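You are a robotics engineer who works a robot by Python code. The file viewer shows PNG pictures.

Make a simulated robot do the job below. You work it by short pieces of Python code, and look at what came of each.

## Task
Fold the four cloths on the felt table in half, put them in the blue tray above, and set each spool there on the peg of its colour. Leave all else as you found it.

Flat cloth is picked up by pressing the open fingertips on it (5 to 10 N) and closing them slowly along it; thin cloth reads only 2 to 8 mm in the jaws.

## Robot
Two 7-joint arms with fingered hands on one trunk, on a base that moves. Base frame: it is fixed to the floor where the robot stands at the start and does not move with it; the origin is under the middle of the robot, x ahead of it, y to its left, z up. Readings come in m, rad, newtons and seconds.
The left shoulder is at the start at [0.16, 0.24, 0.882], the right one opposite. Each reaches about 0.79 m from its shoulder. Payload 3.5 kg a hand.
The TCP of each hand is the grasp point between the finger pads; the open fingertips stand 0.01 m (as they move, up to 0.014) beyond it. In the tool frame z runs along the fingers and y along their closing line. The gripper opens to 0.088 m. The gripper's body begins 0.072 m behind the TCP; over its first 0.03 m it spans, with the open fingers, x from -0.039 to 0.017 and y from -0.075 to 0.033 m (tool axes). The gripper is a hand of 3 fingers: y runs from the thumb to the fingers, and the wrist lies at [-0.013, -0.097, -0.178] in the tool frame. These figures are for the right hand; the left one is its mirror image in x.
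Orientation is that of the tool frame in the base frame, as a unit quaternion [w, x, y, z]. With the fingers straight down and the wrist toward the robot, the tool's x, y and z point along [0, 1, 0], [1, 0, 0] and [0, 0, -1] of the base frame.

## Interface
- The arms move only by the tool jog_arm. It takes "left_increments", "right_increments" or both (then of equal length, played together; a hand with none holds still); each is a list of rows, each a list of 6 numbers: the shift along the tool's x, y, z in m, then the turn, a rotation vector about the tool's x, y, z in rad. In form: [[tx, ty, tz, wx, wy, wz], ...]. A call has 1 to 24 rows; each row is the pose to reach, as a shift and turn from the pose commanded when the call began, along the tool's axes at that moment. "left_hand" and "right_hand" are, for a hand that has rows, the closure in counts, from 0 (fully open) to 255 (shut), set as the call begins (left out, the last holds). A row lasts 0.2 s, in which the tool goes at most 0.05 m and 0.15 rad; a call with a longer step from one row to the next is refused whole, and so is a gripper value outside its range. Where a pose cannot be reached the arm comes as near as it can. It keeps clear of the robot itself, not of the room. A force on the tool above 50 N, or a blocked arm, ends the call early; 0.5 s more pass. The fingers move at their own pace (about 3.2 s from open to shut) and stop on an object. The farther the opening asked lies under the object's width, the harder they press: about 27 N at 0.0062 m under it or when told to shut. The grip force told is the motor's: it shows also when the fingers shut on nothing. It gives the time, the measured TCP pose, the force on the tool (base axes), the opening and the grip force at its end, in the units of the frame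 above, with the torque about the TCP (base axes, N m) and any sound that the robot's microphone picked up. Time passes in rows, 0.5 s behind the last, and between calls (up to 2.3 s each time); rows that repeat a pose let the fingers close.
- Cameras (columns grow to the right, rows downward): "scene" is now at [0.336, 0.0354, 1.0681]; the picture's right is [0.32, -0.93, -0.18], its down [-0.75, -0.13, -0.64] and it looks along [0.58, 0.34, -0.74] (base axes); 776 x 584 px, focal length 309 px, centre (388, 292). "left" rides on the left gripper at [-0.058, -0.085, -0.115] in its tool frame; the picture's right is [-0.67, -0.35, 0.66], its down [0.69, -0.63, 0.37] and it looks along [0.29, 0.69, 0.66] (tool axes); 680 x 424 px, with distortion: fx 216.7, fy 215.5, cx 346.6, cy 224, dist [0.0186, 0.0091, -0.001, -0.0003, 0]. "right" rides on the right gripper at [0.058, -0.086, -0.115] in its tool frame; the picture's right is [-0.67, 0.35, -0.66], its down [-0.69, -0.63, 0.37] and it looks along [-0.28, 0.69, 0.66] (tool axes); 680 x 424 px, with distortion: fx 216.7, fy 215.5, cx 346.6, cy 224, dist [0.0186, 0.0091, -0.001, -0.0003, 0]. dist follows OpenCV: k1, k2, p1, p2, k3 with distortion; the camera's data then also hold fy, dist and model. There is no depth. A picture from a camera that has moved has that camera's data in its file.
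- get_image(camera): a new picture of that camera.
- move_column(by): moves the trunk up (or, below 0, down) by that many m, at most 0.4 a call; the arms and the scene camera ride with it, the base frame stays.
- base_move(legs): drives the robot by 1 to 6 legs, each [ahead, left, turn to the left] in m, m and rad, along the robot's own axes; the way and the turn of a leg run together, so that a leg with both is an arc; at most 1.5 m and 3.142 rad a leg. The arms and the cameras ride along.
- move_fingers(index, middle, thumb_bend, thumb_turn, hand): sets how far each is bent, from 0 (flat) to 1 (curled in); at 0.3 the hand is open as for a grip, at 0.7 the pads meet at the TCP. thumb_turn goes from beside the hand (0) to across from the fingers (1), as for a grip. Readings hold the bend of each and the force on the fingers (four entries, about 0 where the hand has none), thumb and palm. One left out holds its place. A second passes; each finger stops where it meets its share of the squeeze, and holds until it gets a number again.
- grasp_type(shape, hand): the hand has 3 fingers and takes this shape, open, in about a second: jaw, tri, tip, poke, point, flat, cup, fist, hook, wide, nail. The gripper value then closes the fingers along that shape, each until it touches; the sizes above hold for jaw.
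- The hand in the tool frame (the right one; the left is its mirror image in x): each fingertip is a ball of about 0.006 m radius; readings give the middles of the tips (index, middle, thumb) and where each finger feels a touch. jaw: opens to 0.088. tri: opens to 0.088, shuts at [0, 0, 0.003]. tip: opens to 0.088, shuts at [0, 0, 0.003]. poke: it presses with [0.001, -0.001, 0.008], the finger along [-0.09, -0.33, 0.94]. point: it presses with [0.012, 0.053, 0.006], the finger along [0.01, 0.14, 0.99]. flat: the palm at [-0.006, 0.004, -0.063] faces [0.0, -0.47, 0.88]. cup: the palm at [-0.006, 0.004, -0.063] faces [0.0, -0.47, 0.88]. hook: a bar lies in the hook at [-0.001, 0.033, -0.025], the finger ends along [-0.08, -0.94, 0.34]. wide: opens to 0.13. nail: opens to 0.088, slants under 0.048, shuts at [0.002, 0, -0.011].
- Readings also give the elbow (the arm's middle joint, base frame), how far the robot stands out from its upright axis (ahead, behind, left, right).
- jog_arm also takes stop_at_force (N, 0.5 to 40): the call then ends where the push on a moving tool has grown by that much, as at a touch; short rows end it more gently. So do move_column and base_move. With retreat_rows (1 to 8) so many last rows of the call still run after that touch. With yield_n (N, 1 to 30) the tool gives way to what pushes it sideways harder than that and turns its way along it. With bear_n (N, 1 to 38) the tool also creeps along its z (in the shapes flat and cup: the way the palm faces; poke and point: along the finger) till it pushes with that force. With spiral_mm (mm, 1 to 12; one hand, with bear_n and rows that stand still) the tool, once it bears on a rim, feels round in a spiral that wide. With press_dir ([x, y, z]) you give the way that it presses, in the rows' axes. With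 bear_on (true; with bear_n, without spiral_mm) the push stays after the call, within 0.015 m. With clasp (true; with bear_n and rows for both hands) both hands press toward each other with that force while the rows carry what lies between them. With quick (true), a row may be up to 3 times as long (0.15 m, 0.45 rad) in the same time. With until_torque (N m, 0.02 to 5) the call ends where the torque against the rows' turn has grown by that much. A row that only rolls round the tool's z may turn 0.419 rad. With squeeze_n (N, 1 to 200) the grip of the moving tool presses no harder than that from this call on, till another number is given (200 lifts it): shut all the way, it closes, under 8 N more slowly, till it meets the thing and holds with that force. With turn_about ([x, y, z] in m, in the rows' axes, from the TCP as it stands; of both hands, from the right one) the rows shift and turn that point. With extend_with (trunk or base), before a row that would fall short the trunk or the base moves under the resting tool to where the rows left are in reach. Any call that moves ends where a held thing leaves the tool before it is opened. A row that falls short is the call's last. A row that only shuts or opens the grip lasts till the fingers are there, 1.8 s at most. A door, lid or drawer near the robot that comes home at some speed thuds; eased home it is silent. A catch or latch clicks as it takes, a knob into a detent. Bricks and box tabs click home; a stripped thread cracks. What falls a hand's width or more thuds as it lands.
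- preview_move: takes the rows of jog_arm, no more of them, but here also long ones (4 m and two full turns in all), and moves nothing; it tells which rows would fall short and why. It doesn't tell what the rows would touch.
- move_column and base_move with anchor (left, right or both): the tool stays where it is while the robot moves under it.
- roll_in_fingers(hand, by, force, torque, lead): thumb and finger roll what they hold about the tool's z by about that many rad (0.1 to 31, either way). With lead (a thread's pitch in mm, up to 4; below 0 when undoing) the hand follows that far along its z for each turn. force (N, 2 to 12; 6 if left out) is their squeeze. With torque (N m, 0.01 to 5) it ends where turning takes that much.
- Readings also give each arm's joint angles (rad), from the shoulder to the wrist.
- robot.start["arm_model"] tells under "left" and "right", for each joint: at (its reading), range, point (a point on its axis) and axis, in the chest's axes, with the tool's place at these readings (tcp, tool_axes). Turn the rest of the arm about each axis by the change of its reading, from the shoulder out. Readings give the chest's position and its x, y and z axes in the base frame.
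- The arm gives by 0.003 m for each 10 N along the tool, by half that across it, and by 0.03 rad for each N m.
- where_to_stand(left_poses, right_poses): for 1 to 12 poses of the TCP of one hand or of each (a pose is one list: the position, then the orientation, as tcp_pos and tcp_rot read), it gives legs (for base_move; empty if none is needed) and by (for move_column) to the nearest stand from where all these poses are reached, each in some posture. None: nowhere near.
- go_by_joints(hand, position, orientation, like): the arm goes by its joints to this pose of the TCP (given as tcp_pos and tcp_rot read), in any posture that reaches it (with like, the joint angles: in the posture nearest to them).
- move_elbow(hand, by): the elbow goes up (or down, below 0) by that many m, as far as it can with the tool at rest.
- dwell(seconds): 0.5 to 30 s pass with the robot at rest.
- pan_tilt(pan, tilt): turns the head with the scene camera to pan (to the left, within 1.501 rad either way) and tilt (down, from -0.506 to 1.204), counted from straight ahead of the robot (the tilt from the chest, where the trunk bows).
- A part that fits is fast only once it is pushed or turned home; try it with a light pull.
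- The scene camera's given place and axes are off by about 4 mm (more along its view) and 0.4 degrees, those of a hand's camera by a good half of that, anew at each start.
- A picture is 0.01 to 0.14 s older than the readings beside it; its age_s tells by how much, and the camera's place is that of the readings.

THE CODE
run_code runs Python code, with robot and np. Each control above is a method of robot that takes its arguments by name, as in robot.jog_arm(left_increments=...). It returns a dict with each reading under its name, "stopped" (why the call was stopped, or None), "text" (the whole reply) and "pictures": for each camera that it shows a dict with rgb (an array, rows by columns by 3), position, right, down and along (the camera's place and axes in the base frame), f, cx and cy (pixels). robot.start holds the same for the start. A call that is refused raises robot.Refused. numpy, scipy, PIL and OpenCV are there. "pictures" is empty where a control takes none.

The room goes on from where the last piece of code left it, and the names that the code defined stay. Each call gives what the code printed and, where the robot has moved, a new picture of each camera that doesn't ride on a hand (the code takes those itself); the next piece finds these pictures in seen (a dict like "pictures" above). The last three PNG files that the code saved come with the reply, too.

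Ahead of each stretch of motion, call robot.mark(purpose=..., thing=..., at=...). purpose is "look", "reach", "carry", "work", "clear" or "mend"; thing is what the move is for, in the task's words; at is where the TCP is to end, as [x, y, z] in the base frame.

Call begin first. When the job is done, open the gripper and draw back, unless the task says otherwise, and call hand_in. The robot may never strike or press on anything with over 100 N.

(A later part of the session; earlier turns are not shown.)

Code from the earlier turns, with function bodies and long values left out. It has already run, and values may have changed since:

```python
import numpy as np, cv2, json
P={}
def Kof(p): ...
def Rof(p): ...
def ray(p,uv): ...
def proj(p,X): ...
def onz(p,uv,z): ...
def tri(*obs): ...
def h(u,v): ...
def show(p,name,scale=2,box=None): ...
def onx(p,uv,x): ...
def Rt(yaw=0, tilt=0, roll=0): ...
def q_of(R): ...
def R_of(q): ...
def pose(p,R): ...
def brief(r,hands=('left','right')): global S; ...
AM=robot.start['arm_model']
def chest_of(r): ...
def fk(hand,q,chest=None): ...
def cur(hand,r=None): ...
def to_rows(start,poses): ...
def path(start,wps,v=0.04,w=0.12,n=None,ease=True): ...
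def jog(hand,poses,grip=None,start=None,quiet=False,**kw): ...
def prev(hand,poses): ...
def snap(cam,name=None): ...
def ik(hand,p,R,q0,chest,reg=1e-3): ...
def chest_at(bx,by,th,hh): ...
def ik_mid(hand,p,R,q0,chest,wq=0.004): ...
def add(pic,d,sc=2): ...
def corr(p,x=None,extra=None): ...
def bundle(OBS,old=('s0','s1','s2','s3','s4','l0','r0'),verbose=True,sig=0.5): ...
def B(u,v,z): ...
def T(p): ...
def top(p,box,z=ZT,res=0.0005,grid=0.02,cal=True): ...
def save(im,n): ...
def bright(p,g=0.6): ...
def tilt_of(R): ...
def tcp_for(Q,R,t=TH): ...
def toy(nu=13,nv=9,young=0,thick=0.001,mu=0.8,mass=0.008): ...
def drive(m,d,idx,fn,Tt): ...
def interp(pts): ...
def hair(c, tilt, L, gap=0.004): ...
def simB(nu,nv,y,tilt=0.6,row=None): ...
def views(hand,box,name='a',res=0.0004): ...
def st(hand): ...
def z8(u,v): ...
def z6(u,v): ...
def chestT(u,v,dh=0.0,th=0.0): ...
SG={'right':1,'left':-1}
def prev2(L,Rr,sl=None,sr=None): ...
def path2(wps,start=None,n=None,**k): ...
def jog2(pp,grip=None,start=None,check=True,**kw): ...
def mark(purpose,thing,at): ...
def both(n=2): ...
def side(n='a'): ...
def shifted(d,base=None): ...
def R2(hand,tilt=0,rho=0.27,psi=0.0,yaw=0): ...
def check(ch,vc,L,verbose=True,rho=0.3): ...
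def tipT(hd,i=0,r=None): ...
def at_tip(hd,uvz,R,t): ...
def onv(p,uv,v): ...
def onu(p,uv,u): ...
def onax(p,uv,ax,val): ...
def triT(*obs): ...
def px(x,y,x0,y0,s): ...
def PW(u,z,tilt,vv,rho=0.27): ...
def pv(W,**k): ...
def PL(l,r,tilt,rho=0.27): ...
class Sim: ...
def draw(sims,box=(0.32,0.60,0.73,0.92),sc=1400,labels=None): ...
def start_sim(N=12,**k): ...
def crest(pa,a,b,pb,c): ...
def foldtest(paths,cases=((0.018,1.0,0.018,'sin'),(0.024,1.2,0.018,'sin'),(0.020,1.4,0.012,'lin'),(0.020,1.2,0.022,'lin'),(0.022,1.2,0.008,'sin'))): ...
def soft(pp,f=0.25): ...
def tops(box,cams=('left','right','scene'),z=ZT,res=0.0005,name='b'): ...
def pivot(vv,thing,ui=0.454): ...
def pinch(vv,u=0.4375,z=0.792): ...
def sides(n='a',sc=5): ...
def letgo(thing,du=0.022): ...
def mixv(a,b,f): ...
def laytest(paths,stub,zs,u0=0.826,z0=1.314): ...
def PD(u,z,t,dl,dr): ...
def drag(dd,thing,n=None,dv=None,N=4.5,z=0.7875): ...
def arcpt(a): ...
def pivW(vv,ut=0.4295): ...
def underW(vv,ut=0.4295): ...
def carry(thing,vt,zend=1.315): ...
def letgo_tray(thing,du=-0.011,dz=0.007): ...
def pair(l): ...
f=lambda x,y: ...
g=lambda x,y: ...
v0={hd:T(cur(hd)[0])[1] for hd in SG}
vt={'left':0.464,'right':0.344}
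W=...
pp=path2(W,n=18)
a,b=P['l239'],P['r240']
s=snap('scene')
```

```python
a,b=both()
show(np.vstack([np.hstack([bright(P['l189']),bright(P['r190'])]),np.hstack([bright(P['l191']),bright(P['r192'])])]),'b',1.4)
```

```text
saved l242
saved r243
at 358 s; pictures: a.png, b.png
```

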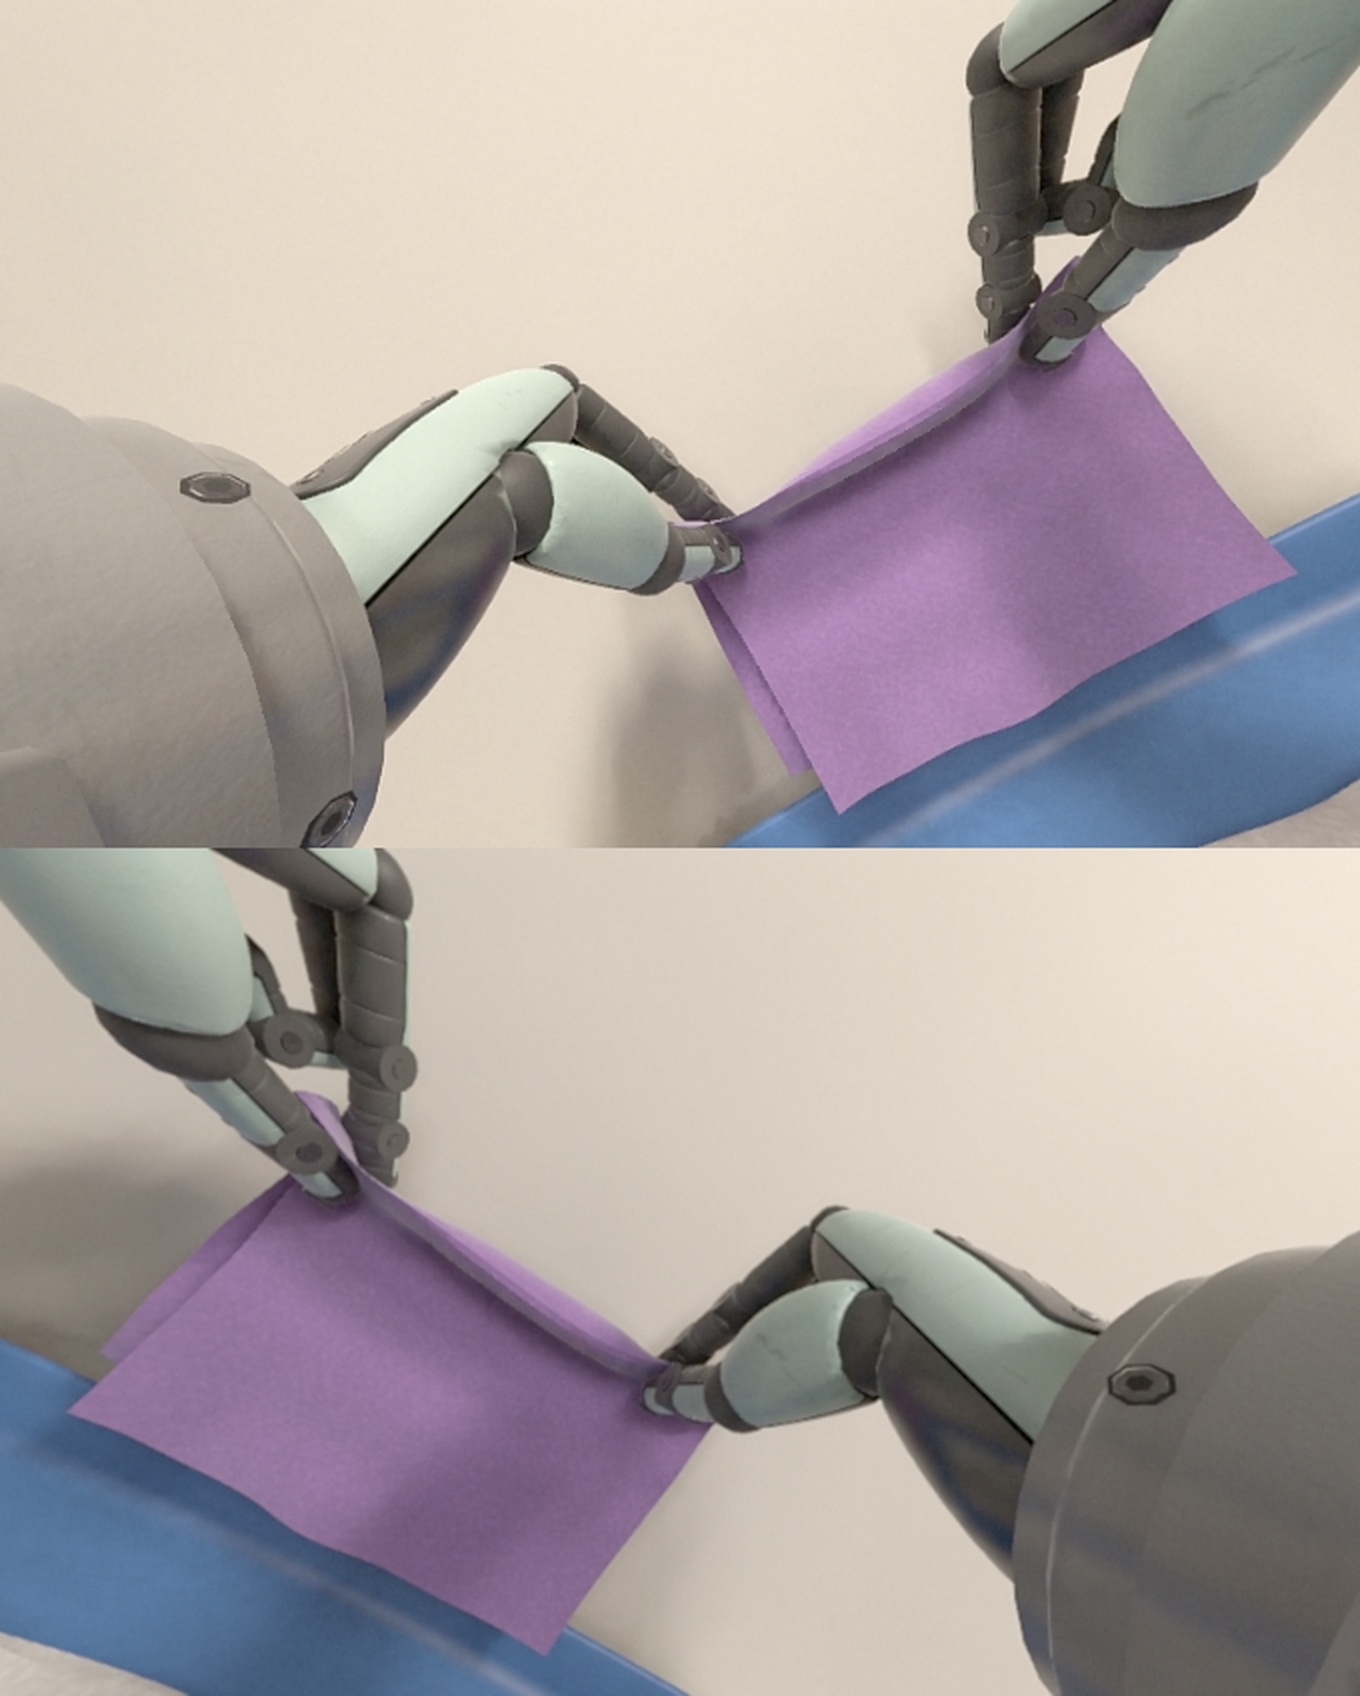

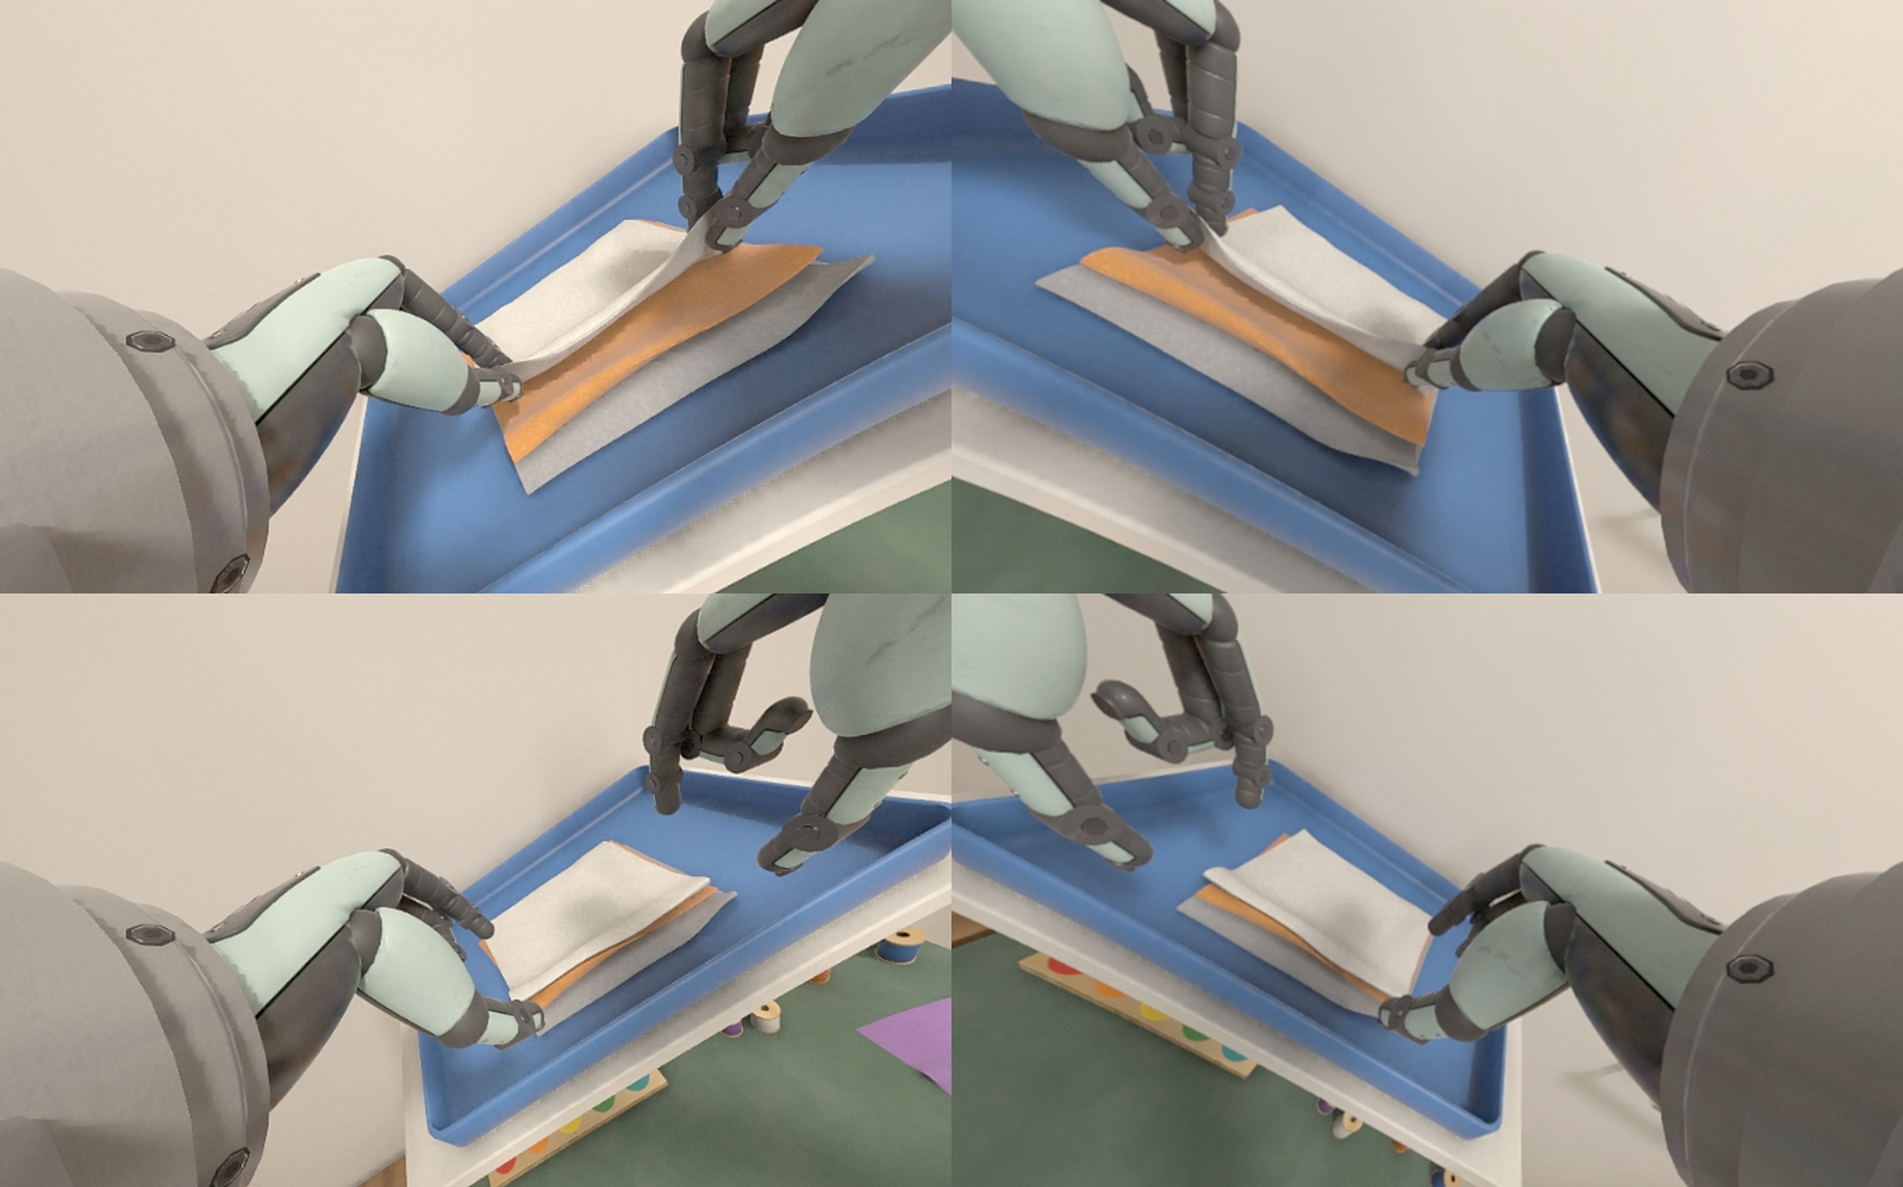

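```python
W=[PW(0.821,1.294,0.8,vt),PW(0.798,1.283,0.68,vt),PW(0.771,1.264,0.52,vt),PW(0.743,1.241,0.38,vt),PW(0.718,1.2225,0.27,vt)]
print(pv(W,n=12))
mark('carry','purple cloth',W[-1]['right'][0])
r=jog2(path2(W,n=12))
a,b=both()
```

```text
(12, 'ok')
t 361.1 stopped None base [0.0158, 0.404, 0.052] chest [0.0198, 0.406, 1.1841]
  left pos [0.693, 0.4985, 1.2234] rot [0.189, 0.688, 0.701, 0.005] F [-0.1, -0.9, 0.2] w 0.0 gf 7.2 elbow [0.364, 0.658, 1.168]
    q [1.487, 0.316, -0.208, 1.187, 0.998, -1.787, 1.164] ff [0.1, 0.0, 0.1, 0.0, 0.0, 0.0] tips [[-0.0032, 0.003, 0.0036], [0.007, -0.0026, -0.0493], [0.002, -0.0065, 0.0029]]
  right pos [0.6987, 0.3798, 1.2227] rot [-0.003, 0.663, 0.725, 0.188] F [1.0, 2.6, 1.3] w 0.0 gf 7.3 elbow [0.389, 0.191, 1.164]
    q [1.471, 0.314, -0.18, 1.206, 0.99, -1.808, 1.152] ff [0.1, 0.0, 0.0, 0.0, 0.1, 0.0] tips [[0.0011, 0.0042, 0.0037], [-0.0069, -0.0026, -0.0489], [0.0005, -0.007, 0.0044]]
  > left joints allow a turn about the tool's z of: [1.222, -1.047]
  > right joints allow a turn about the tool's z of: [1.047, -1.222]
  bend [0.7, 1.0, 0.7, 1.0] T [0.7175 0.4625 1.2234] Fm None tq [0.13, -0.02, 0.09] tilt/roll/yaw [ 0.27  -0.261  0.005]
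  bend [0.67, 1.0, 0.7, 1.0] T [0.7172 0.3437 1.2227] Fm None tq [-0.2, 0.12, -0.03] tilt/roll/yaw [0.272 0.256 0.002]
saved l244
saved r245
at 361 s; pictures: scene, a.png
```

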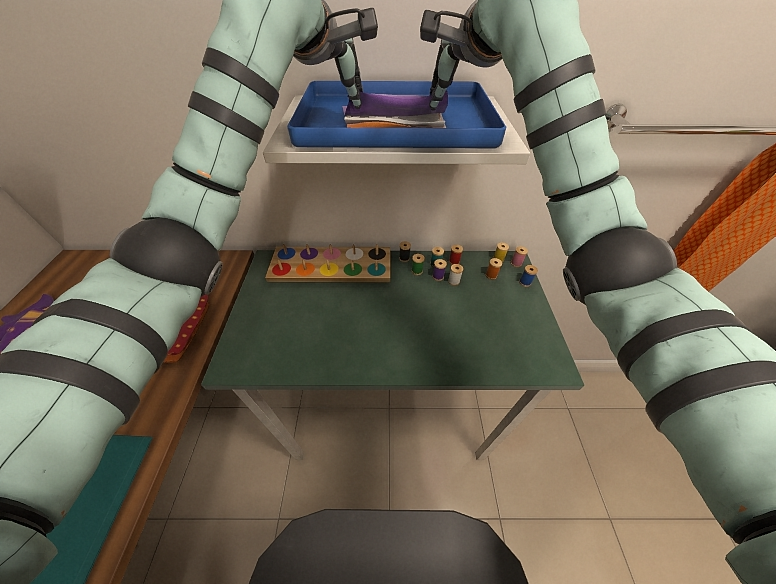

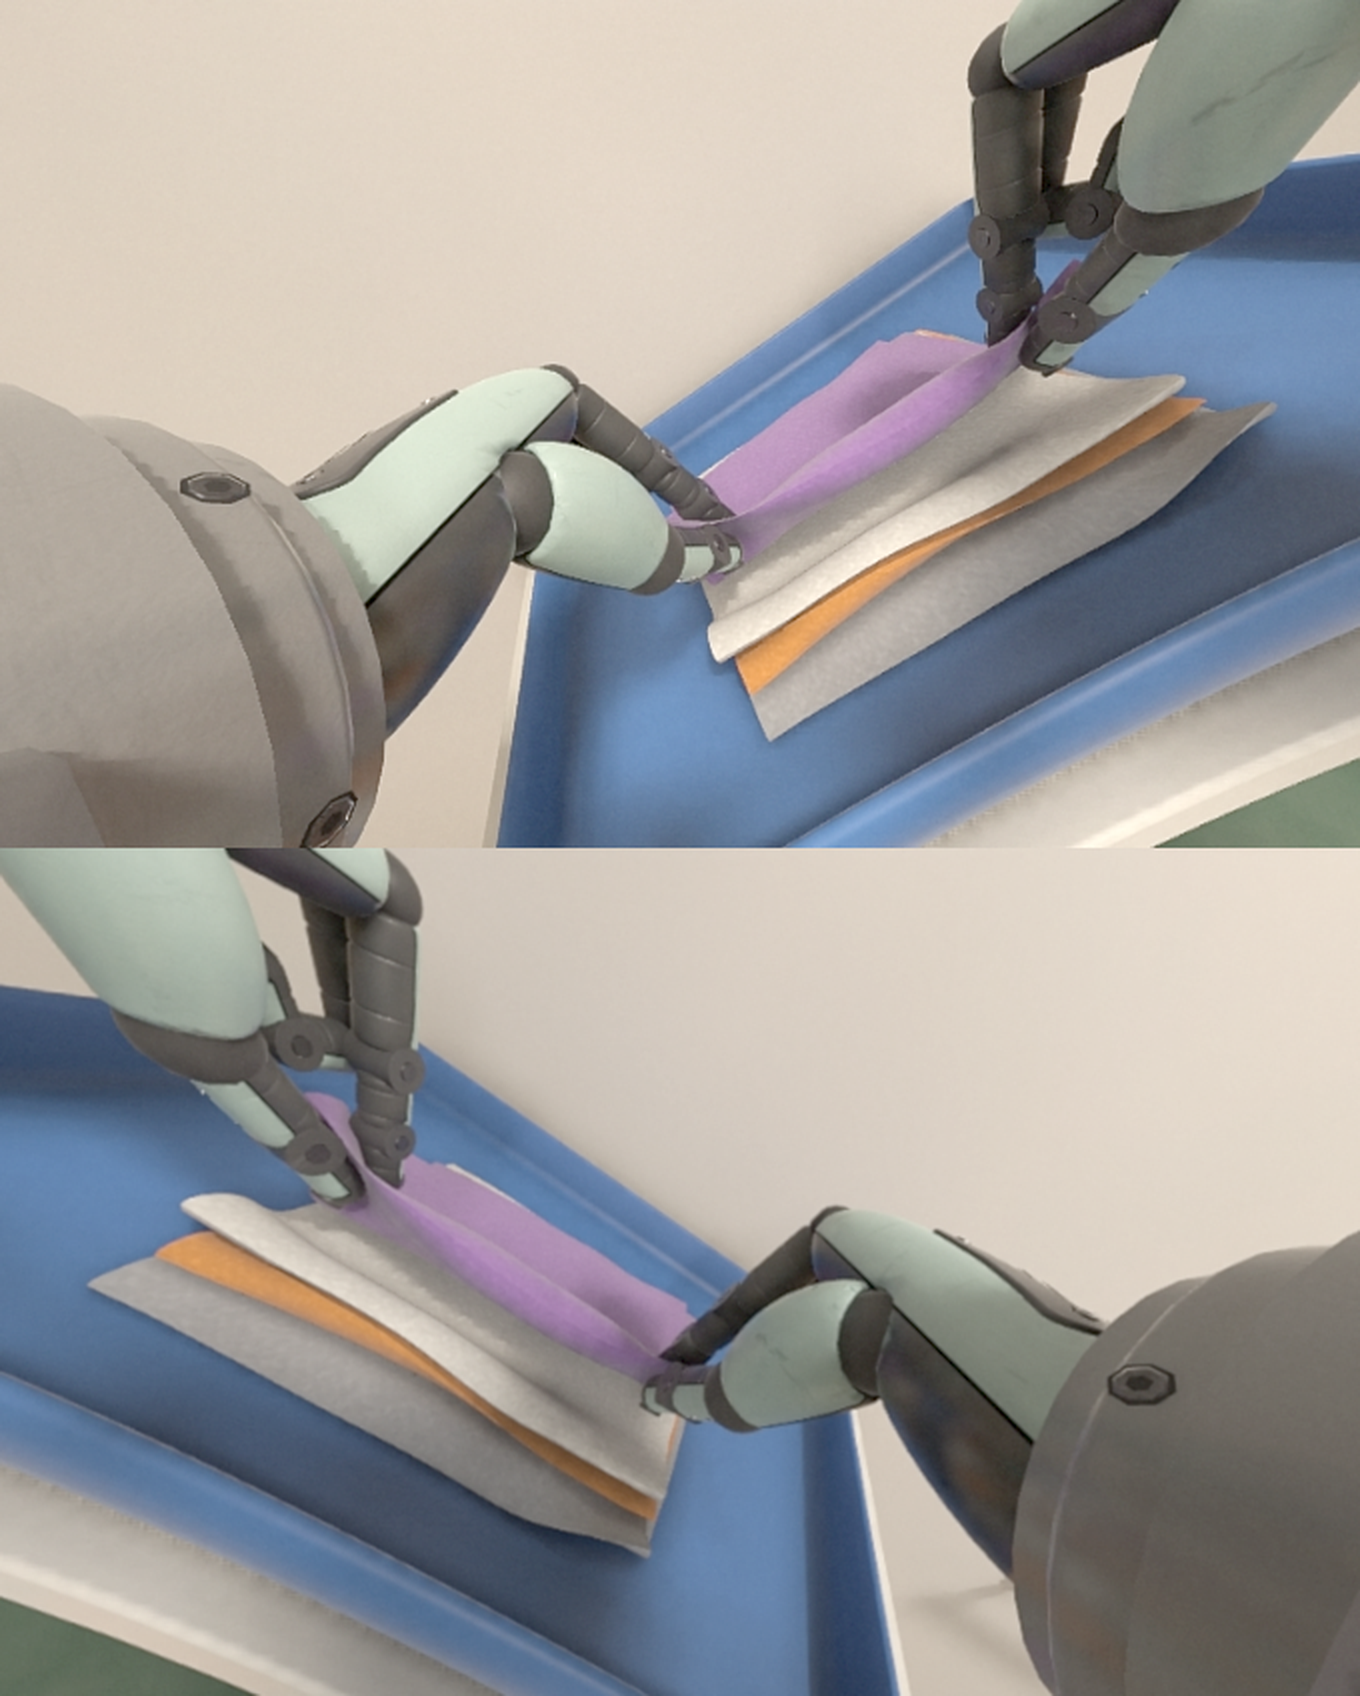

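```python
r=letgo_tray('purple cloth',du=-0.012,dz=0.007)
a,b=both()
s=snap('scene'); show(s,'b',6,(280,60,520,160))
```

```text
t 364.2 stopped None base [0.0158, 0.404, 0.052] chest [0.0194, 0.406, 1.1841]
  left pos [0.6404, 0.4965, 1.2816] rot [0.165, 0.69, 0.705, -0.021] F [-0.5, -0.4, -0.8] w 0.0419 gf 0.0 elbow [0.366, 0.649, 1.199]
    q [1.585, 0.309, -0.119, 1.272, 1.216, -2.175, 1.382] ff [0.0, 0.1, 0.0, 0.2, 0.0, 0.0] tips [[0.0003, 0.0273, 0.0027], [0.0068, -0.0035, -0.04], [0.0001, -0.0273, 0.0033]]
  right pos [0.647, 0.377, 1.2806] rot [-0.03, 0.669, 0.724, 0.166] F [3.1, 1.7, -1.3] w 0.043 gf 0.2 elbow [0.39, 0.202, 1.194]
    q [1.569, 0.3, -0.087, 1.29, 1.201, -2.197, 1.379] ff [0.0, 0.0, 0.1, 0.0, 0.1, 0.0] tips [[0.0002, 0.0283, 0.0028], [-0.0067, -0.0031, -0.0403], [0.0, -0.029, 0.002]]
  > left joints allow a turn about the tool's z of: [1.396, -1.222]
  > right joints allow a turn about the tool's z of: [1.222, -1.396]
  bend [0.5, 0.94, 0.52, 1.0] T [0.6649 0.4632 1.2816] Fm None tq [0.16, -0.14, 0.06] tilt/roll/yaw [ 0.199 -0.264 -0.002]
  bend [0.5, 0.93, 0.5, 1.0] T [0.6654 0.3435 1.2806] Fm None tq [0.08, 0.04, 0.06] tilt/roll/yaw [0.202 0.269 0.   ]
saved l246
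saved r247
saved s248
at 364 s; pictures: scene, a.png, b.png
```

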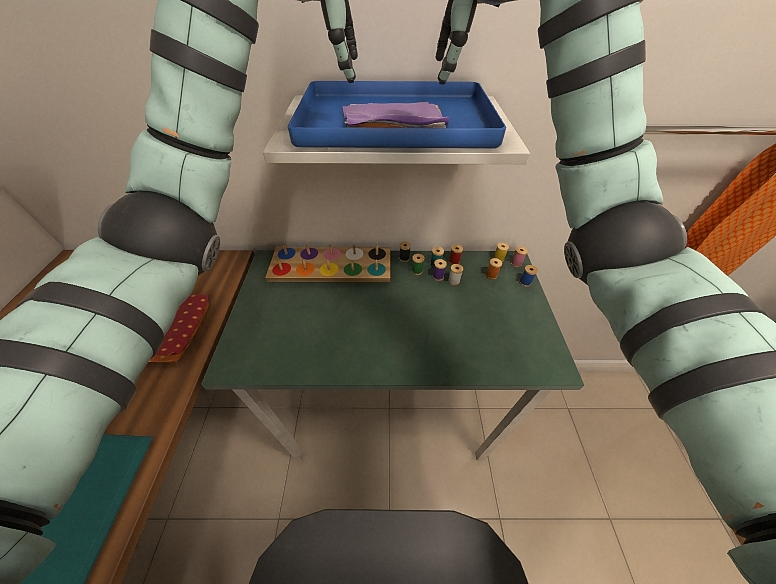

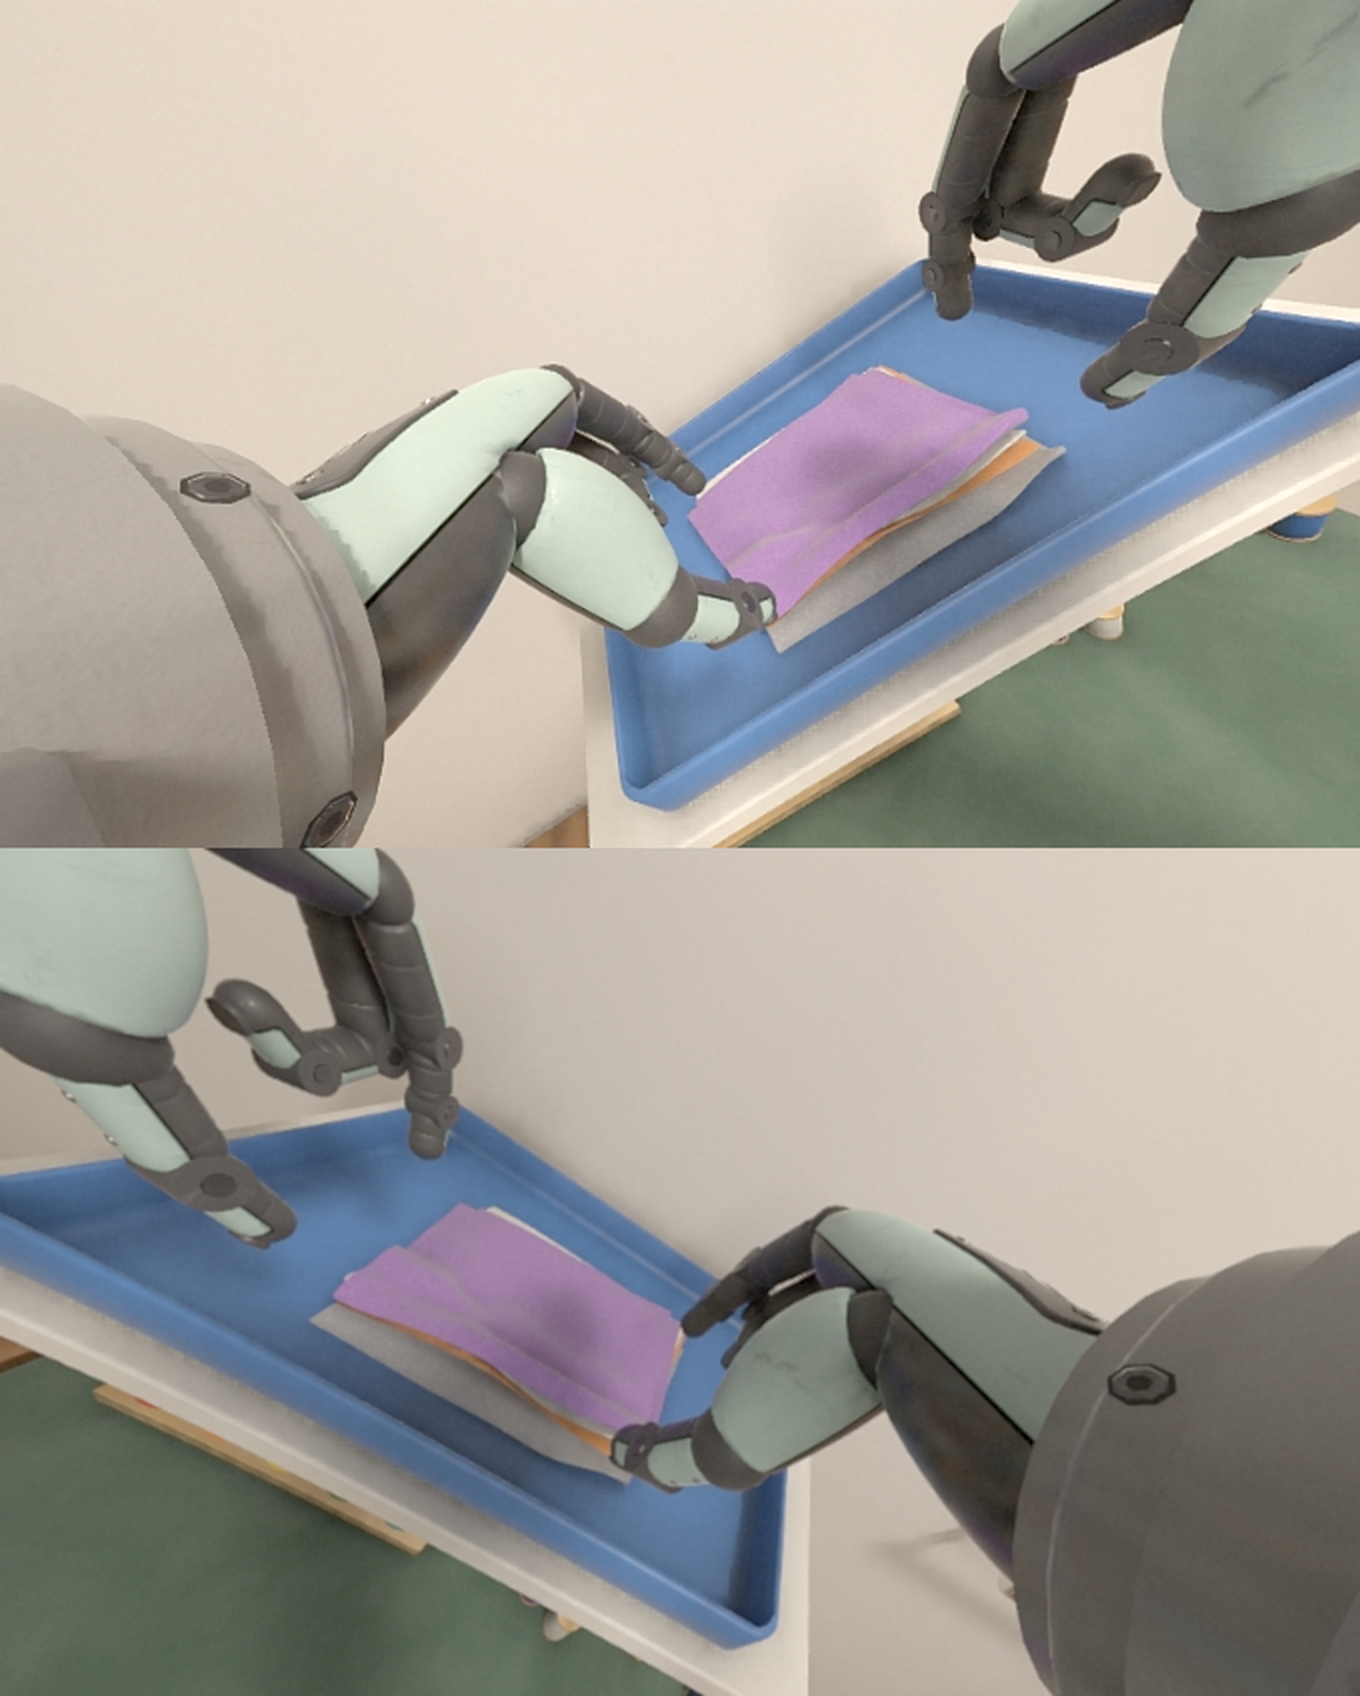

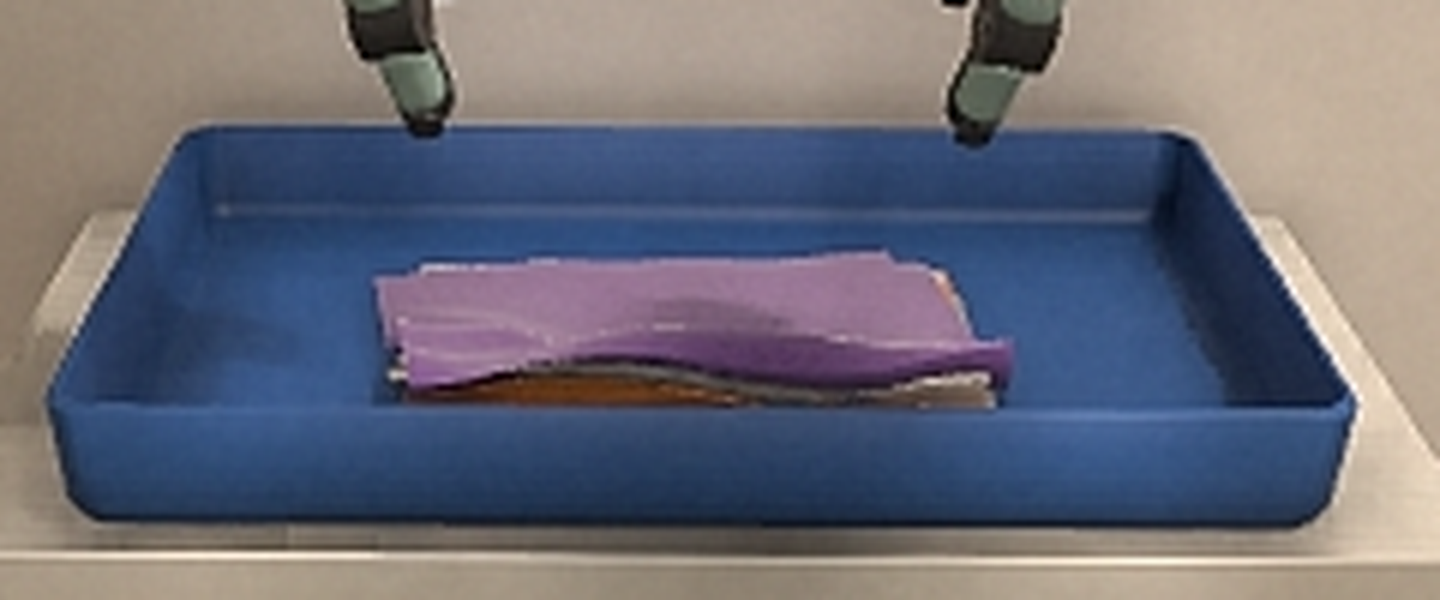

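```python
a,b=P['l246'],P['r247']
print('purple far-left',triT((a,h(687,515)),(b,h(462,355))),'fold right',triT((a,h(1026,412)),(b,h(645,590))))
# rough peg grid
cols={'blue':(1,0),'purple':(1,1),'pink':(1,2),'white':(1,3),'black':(1,4),'red':(0,0),'orange':(0,1),'yellow':(0,2),'green':(0,3),'teal':(0,4)}
def vis(p,X):
    pc=corr(p); c=(X-pc['position'])@Rof(pc); 
    if c[2]<0.03: return None
    uv=proj(pc,X[None]).reshape(-1)
    H,Wd=p['rgb'].shape[:2]
    return (uv,np.linalg.norm(c),c[2]) if 0<uv[0]<Wd and 0<uv[1]<H else None
c0=B(0.79,0.575,0.80)
L=[]
for k,p in P.items():
    if 'cam' not in p: continue
    o=vis(p,c0)
    if o and p['cam']!='scene': L.append((round(o[1],3),k,np.round(o[0]).tolist(),np.round(T(corr(p)['position']),3).tolist()))
for l in sorted(L)[:40]: print(l)
```

```text
purple far-left (array([0.7846, 0.4981, 1.1879]), [array([-0.2, -0.4]), array([-0.3,  0.4])]) fold right (array([0.6856, 0.3281, 1.2144]), [array([-0.1, -0.1]), array([-0.1,  0.1])])
(np.float64(0.287), 'l159', [372.0, 92.0], [0.55, 0.659, 0.932])
(np.float64(0.303), 'l164', [258.0, 159.0], [0.524, 0.503, 0.926])
(np.float64(0.306), 'l128', [168.0, 26.0], [0.529, 0.526, 0.952])
(np.float64(0.319), 'l177', [163.0, 1.0], [0.512, 0.534, 0.951])
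(np.float64(0.326), 'l161', [231.0, 172.0], [0.51, 0.464, 0.925])
(np.float64(0.331), 'l131', [255.0, 118.0], [0.52, 0.526, 0.985])
(np.float64(0.338), 'l180', [256.0, 110.0], [0.511, 0.535, 0.986])
(np.float64(0.353), 'r132', [332.0, 28.0], [0.514, 0.456, 0.985])
(np.float64(0.354), 'r181', [345.0, 31.0], [0.508, 0.47, 0.985])
(np.float64(0.392), 'l99', [3.0, 157.0], [0.528, 0.326, 0.952])
(np.float64(0.398), 'l65', [169.0, 247.0], [0.494, 0.335, 0.915])
(np.float64(0.398), 'l67', [169.0, 247.0], [0.494, 0.335, 0.916])
(np.float64(0.399), 'l44', [171.0, 249.0], [0.492, 0.334, 0.913])
(np.float64(0.399), 'l46', [171.0, 249.0], [0.493, 0.334, 0.913])
(np.float64(0.4), 'l47', [171.0, 250.0], [0.492, 0.333, 0.912])
(np.float64(0.4), 'l50', [172.0, 250.0], [0.492, 0.333, 0.913])
(np.float64(0.4), 'l53', [172.0, 251.0], [0.492, 0.333, 0.914])
(np.float64(0.4), 'l55', [172.0, 250.0], [0.492, 0.333, 0.914])
(np.float64(0.403), 'l102', [126.0, 209.0], [0.532, 0.326, 0.984])
(np.float64(0.404), 'l57', [182.0, 254.0], [0.493, 0.333, 0.928])
(np.float64(0.406), 'l63', [187.0, 255.0], [0.493, 0.334, 0.938])
(np.float64(0.412), 'l70', [197.0, 259.0], [0.494, 0.335, 0.956])
(np.float64(0.415), 'l78', [219.0, 278.0], [0.46, 0.333, 0.871])
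(np.float64(0.42), 'l96', [71.0, 163.0], [0.495, 0.328, 0.967])
(np.float64(0.423), 'l140', [258.0, 108.0], [0.389, 0.532, 0.926])
(np.float64(0.424), 'r160', [450.0, 125.0], [0.395, 0.659, 0.93])
(np.float64(0.426), 'l76', [223.0, 274.0], [0.447, 0.333, 0.872])
(np.float64(0.442), 'l74', [228.0, 269.0], [0.428, 0.332, 0.874])
(np.float64(0.449), 'l5', [434.0, 128.0], [0.469, 0.686, 1.093])
(np.float64(0.45), 'l143', [257.0, 101.0], [0.36, 0.531, 0.926])
(np.float64(0.45), 'l145', [257.0, 102.0], [0.36, 0.531, 0.926])
(np.float64(0.452), 'l79', [189.0, 214.0], [0.447, 0.333, 0.968])
(np.float64(0.452), 'l83', [189.0, 214.0], [0.447, 0.333, 0.968])
(np.float64(0.452), 'r71', [188.0, 13.0], [0.493, 0.271, 0.955])
(np.float64(0.452), 'r73', [188.0, 13.0], [0.493, 0.271, 0.955])
(np.float64(0.452), 'r75', [188.0, 13.0], [0.493, 0.271, 0.955])
(np.float64(0.452), 'r77', [188.0, 13.0], [0.493, 0.271, 0.955])
(np.float64(0.454), 'l118', [257.0, 100.0], [0.356, 0.535, 0.926])
(np.float64(0.455), 'l134', [256.0, 102.0], [0.356, 0.532, 0.929])
(np.float64(0.455), 'l137', [255.0, 101.0], [0.355, 0.533, 0.926])
at 364 s; pictures: none, as the robot has not moved
```

```python
box=(0.70,0.90,0.39,0.76)
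ims=[top(P[k],box,z=0.795,res=0.0004) for k in ['l159','l164','l131','r132','l180','r181']]
im=np.vstack([np.hstack(ims[i:i+2]) for i in (0,2,4)])
save(np.clip(255*(im/255.)**0.75,0,255).astype('u1'),'a')
```

```text
at 364 s; pictures: a.png
```

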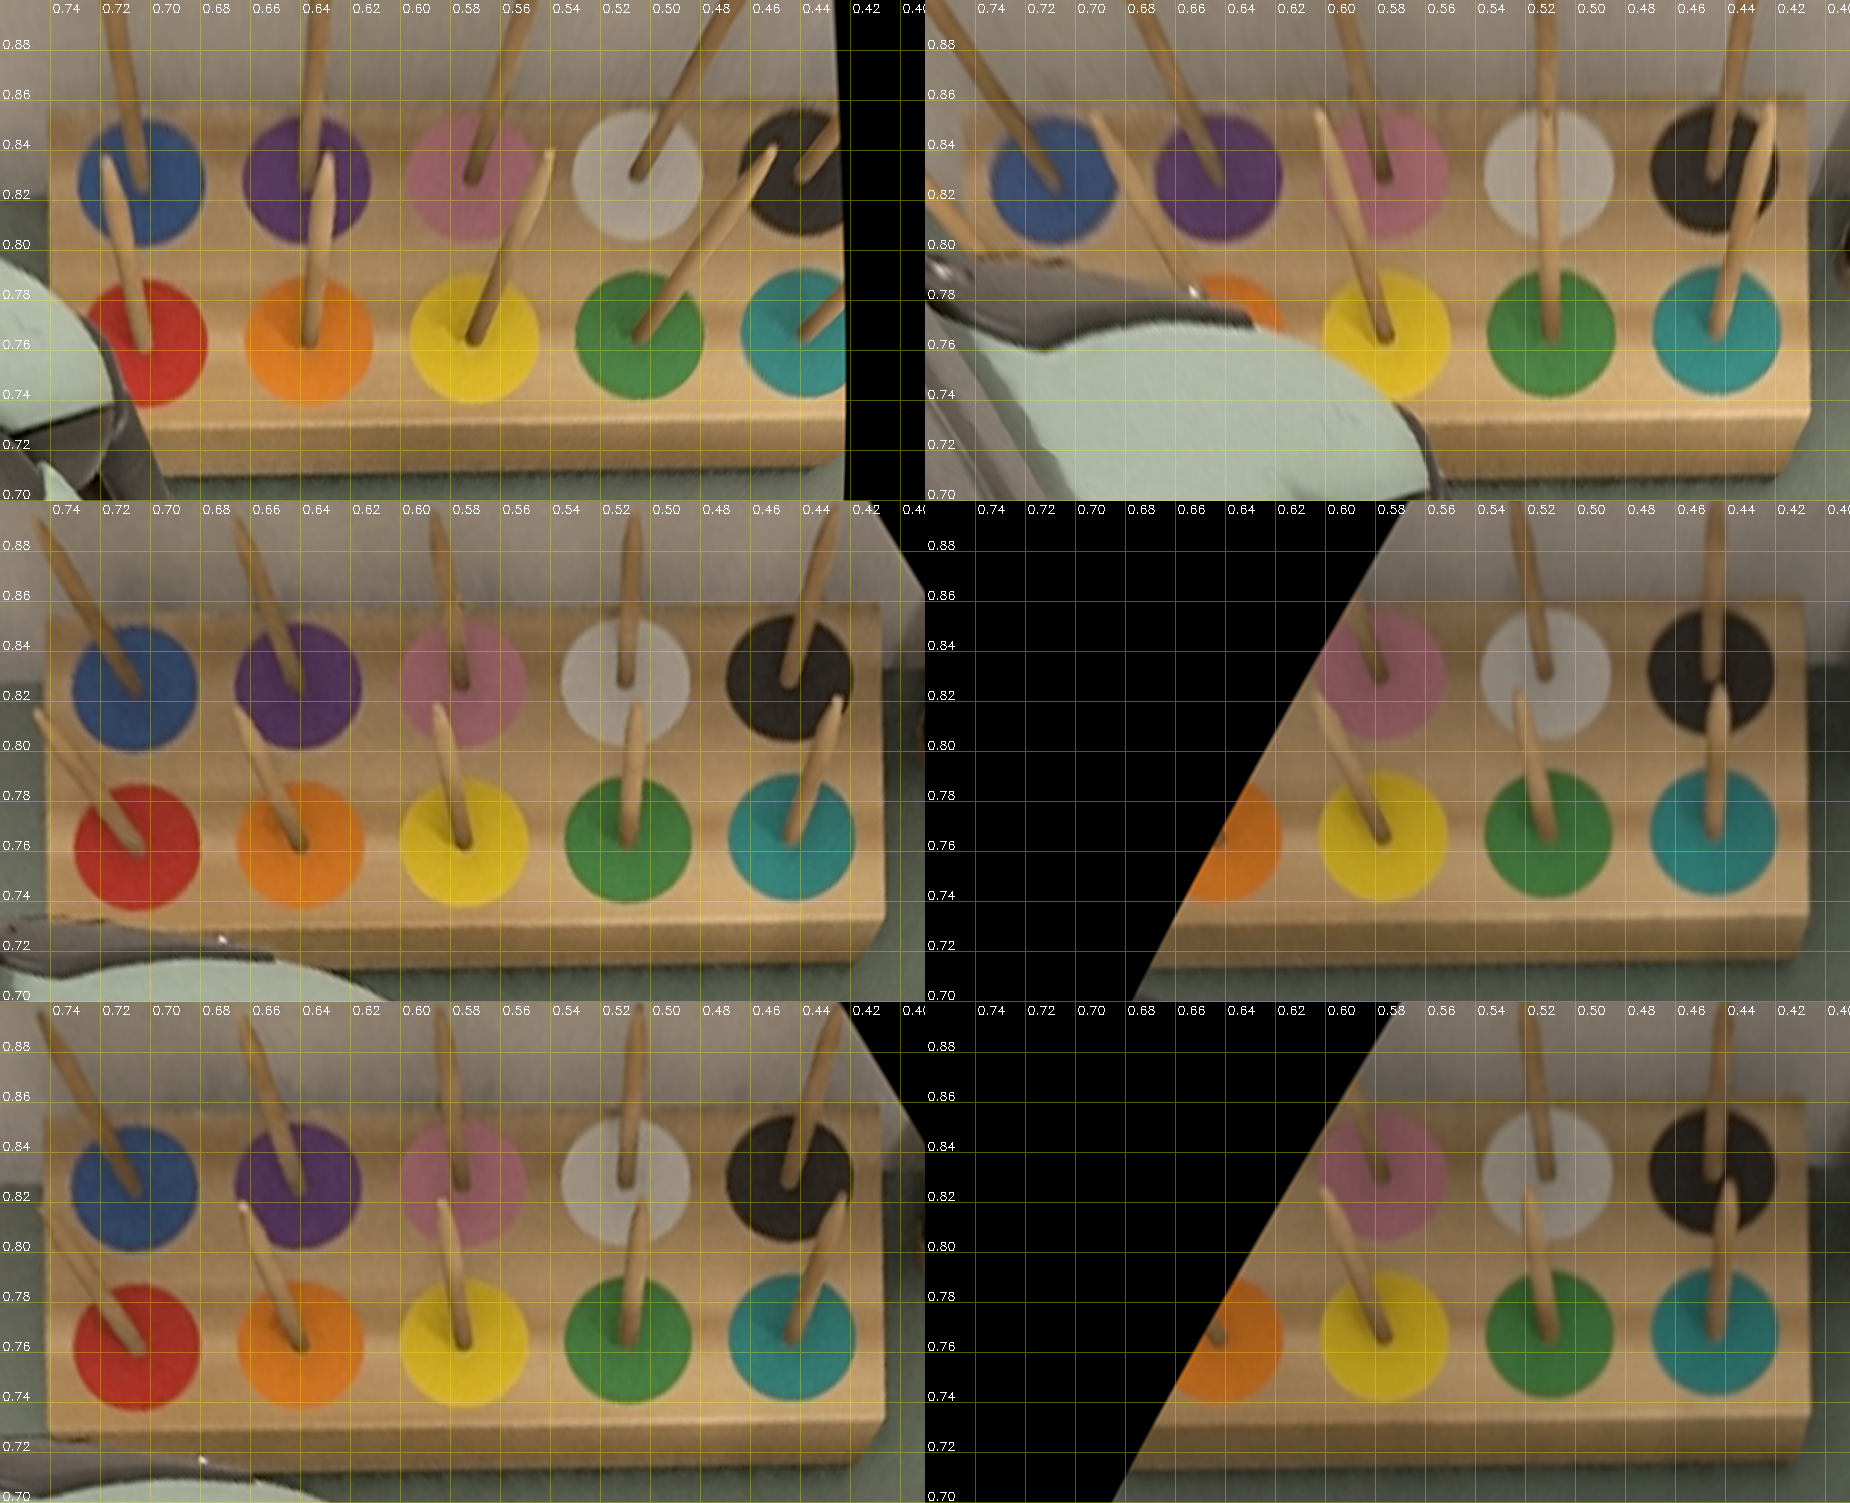

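```python
def in_tool(p,hd):
    pc=corr(p); pos,R=cur(hd,p['S']); return R.T@(np.array(pc['position'])-pos), (lambda uv: R.T@ray(pc,uv))
o,f=in_tool(P['l246'],'right'); print(o)
def onx(uv,x): d=f(uv); return np.round(o+d*(x-o[0])/d[0],4)
for n,uv,x in[('tip',(953,302),0.0),('DIP',(932,274),0.0075),('PIP',(932,209),0.010),('MCP',(993,58),0.008),('thumb tip',(1098,385),0),('thumb IP',(1160,350),0.008),('thumb MP',(1240,235),0.005)]:
    print(n,onx(h(*uv),x))
show(bright(P['l246'])[0:220,440:680],'a',5)
show(bright(P['l223'])[0:220,440:680],'b',5)
print(AM['right'])
```

```text
[ 0.1258 -0.0858 -0.0959]
tip [0.     0.0269 0.0039]
DIP [ 0.0075  0.0317 -0.0081]
PIP [ 0.01    0.0345 -0.03  ]
MCP [ 0.008   0.0263 -0.0656]
thumb tip [ 0.     -0.0273  0.0071]
thumb IP [ 0.008  -0.0379 -0.0145]
thumb MP [ 0.005  -0.0362 -0.0385]
{'at': [2.69636, 0.88488, -1.07879, 1.82387, -2.411, 2.47645, -2.5672], 'range': [[-1.15192, 2.96706], [-0.40143, 2.56563], [-2.56563, 2.56563], [0.03491, 2.51327], [-2.86234, 2.86234], [-2.86234, 2.86234], [-3.00197, 3.00197]], 'point': [[0.0353, -0.1741, -0.0006], [0.0438, -0.2303, 0.0356], [0.0758, -0.2579, 0.1154], [0.1443, -0.2966, 0.3131], [0.1251, -0.2128, 0.3555], [0.0665, -0.0301, 0.3872], [0.1169, -0.0301, 0.3651]], 'axis': [[-0.0009, -0.9557, 0.2945], [0.9046, -0.1263, -0.407], [0.3549, -0.3057, 0.8835], [-0.9088, -0.3345, 0.2493], [-0.3011, 0.9396, 0.1628], [0.2687, 0.7278, -0.631], [0.9161, 0.0014, -0.4009]], 'slides': [False, False, False, False, False, False, False], 'tcp': [0.2382, -0.0172, 0.2797], 'tool_axes': [[-0.0012, 1.0, 0.0007], [0.8715, 0.0007, 0.4904], [0.4904, 0.0012, -0.8715]]}
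at 364 s; pictures: a.png, b.png
```

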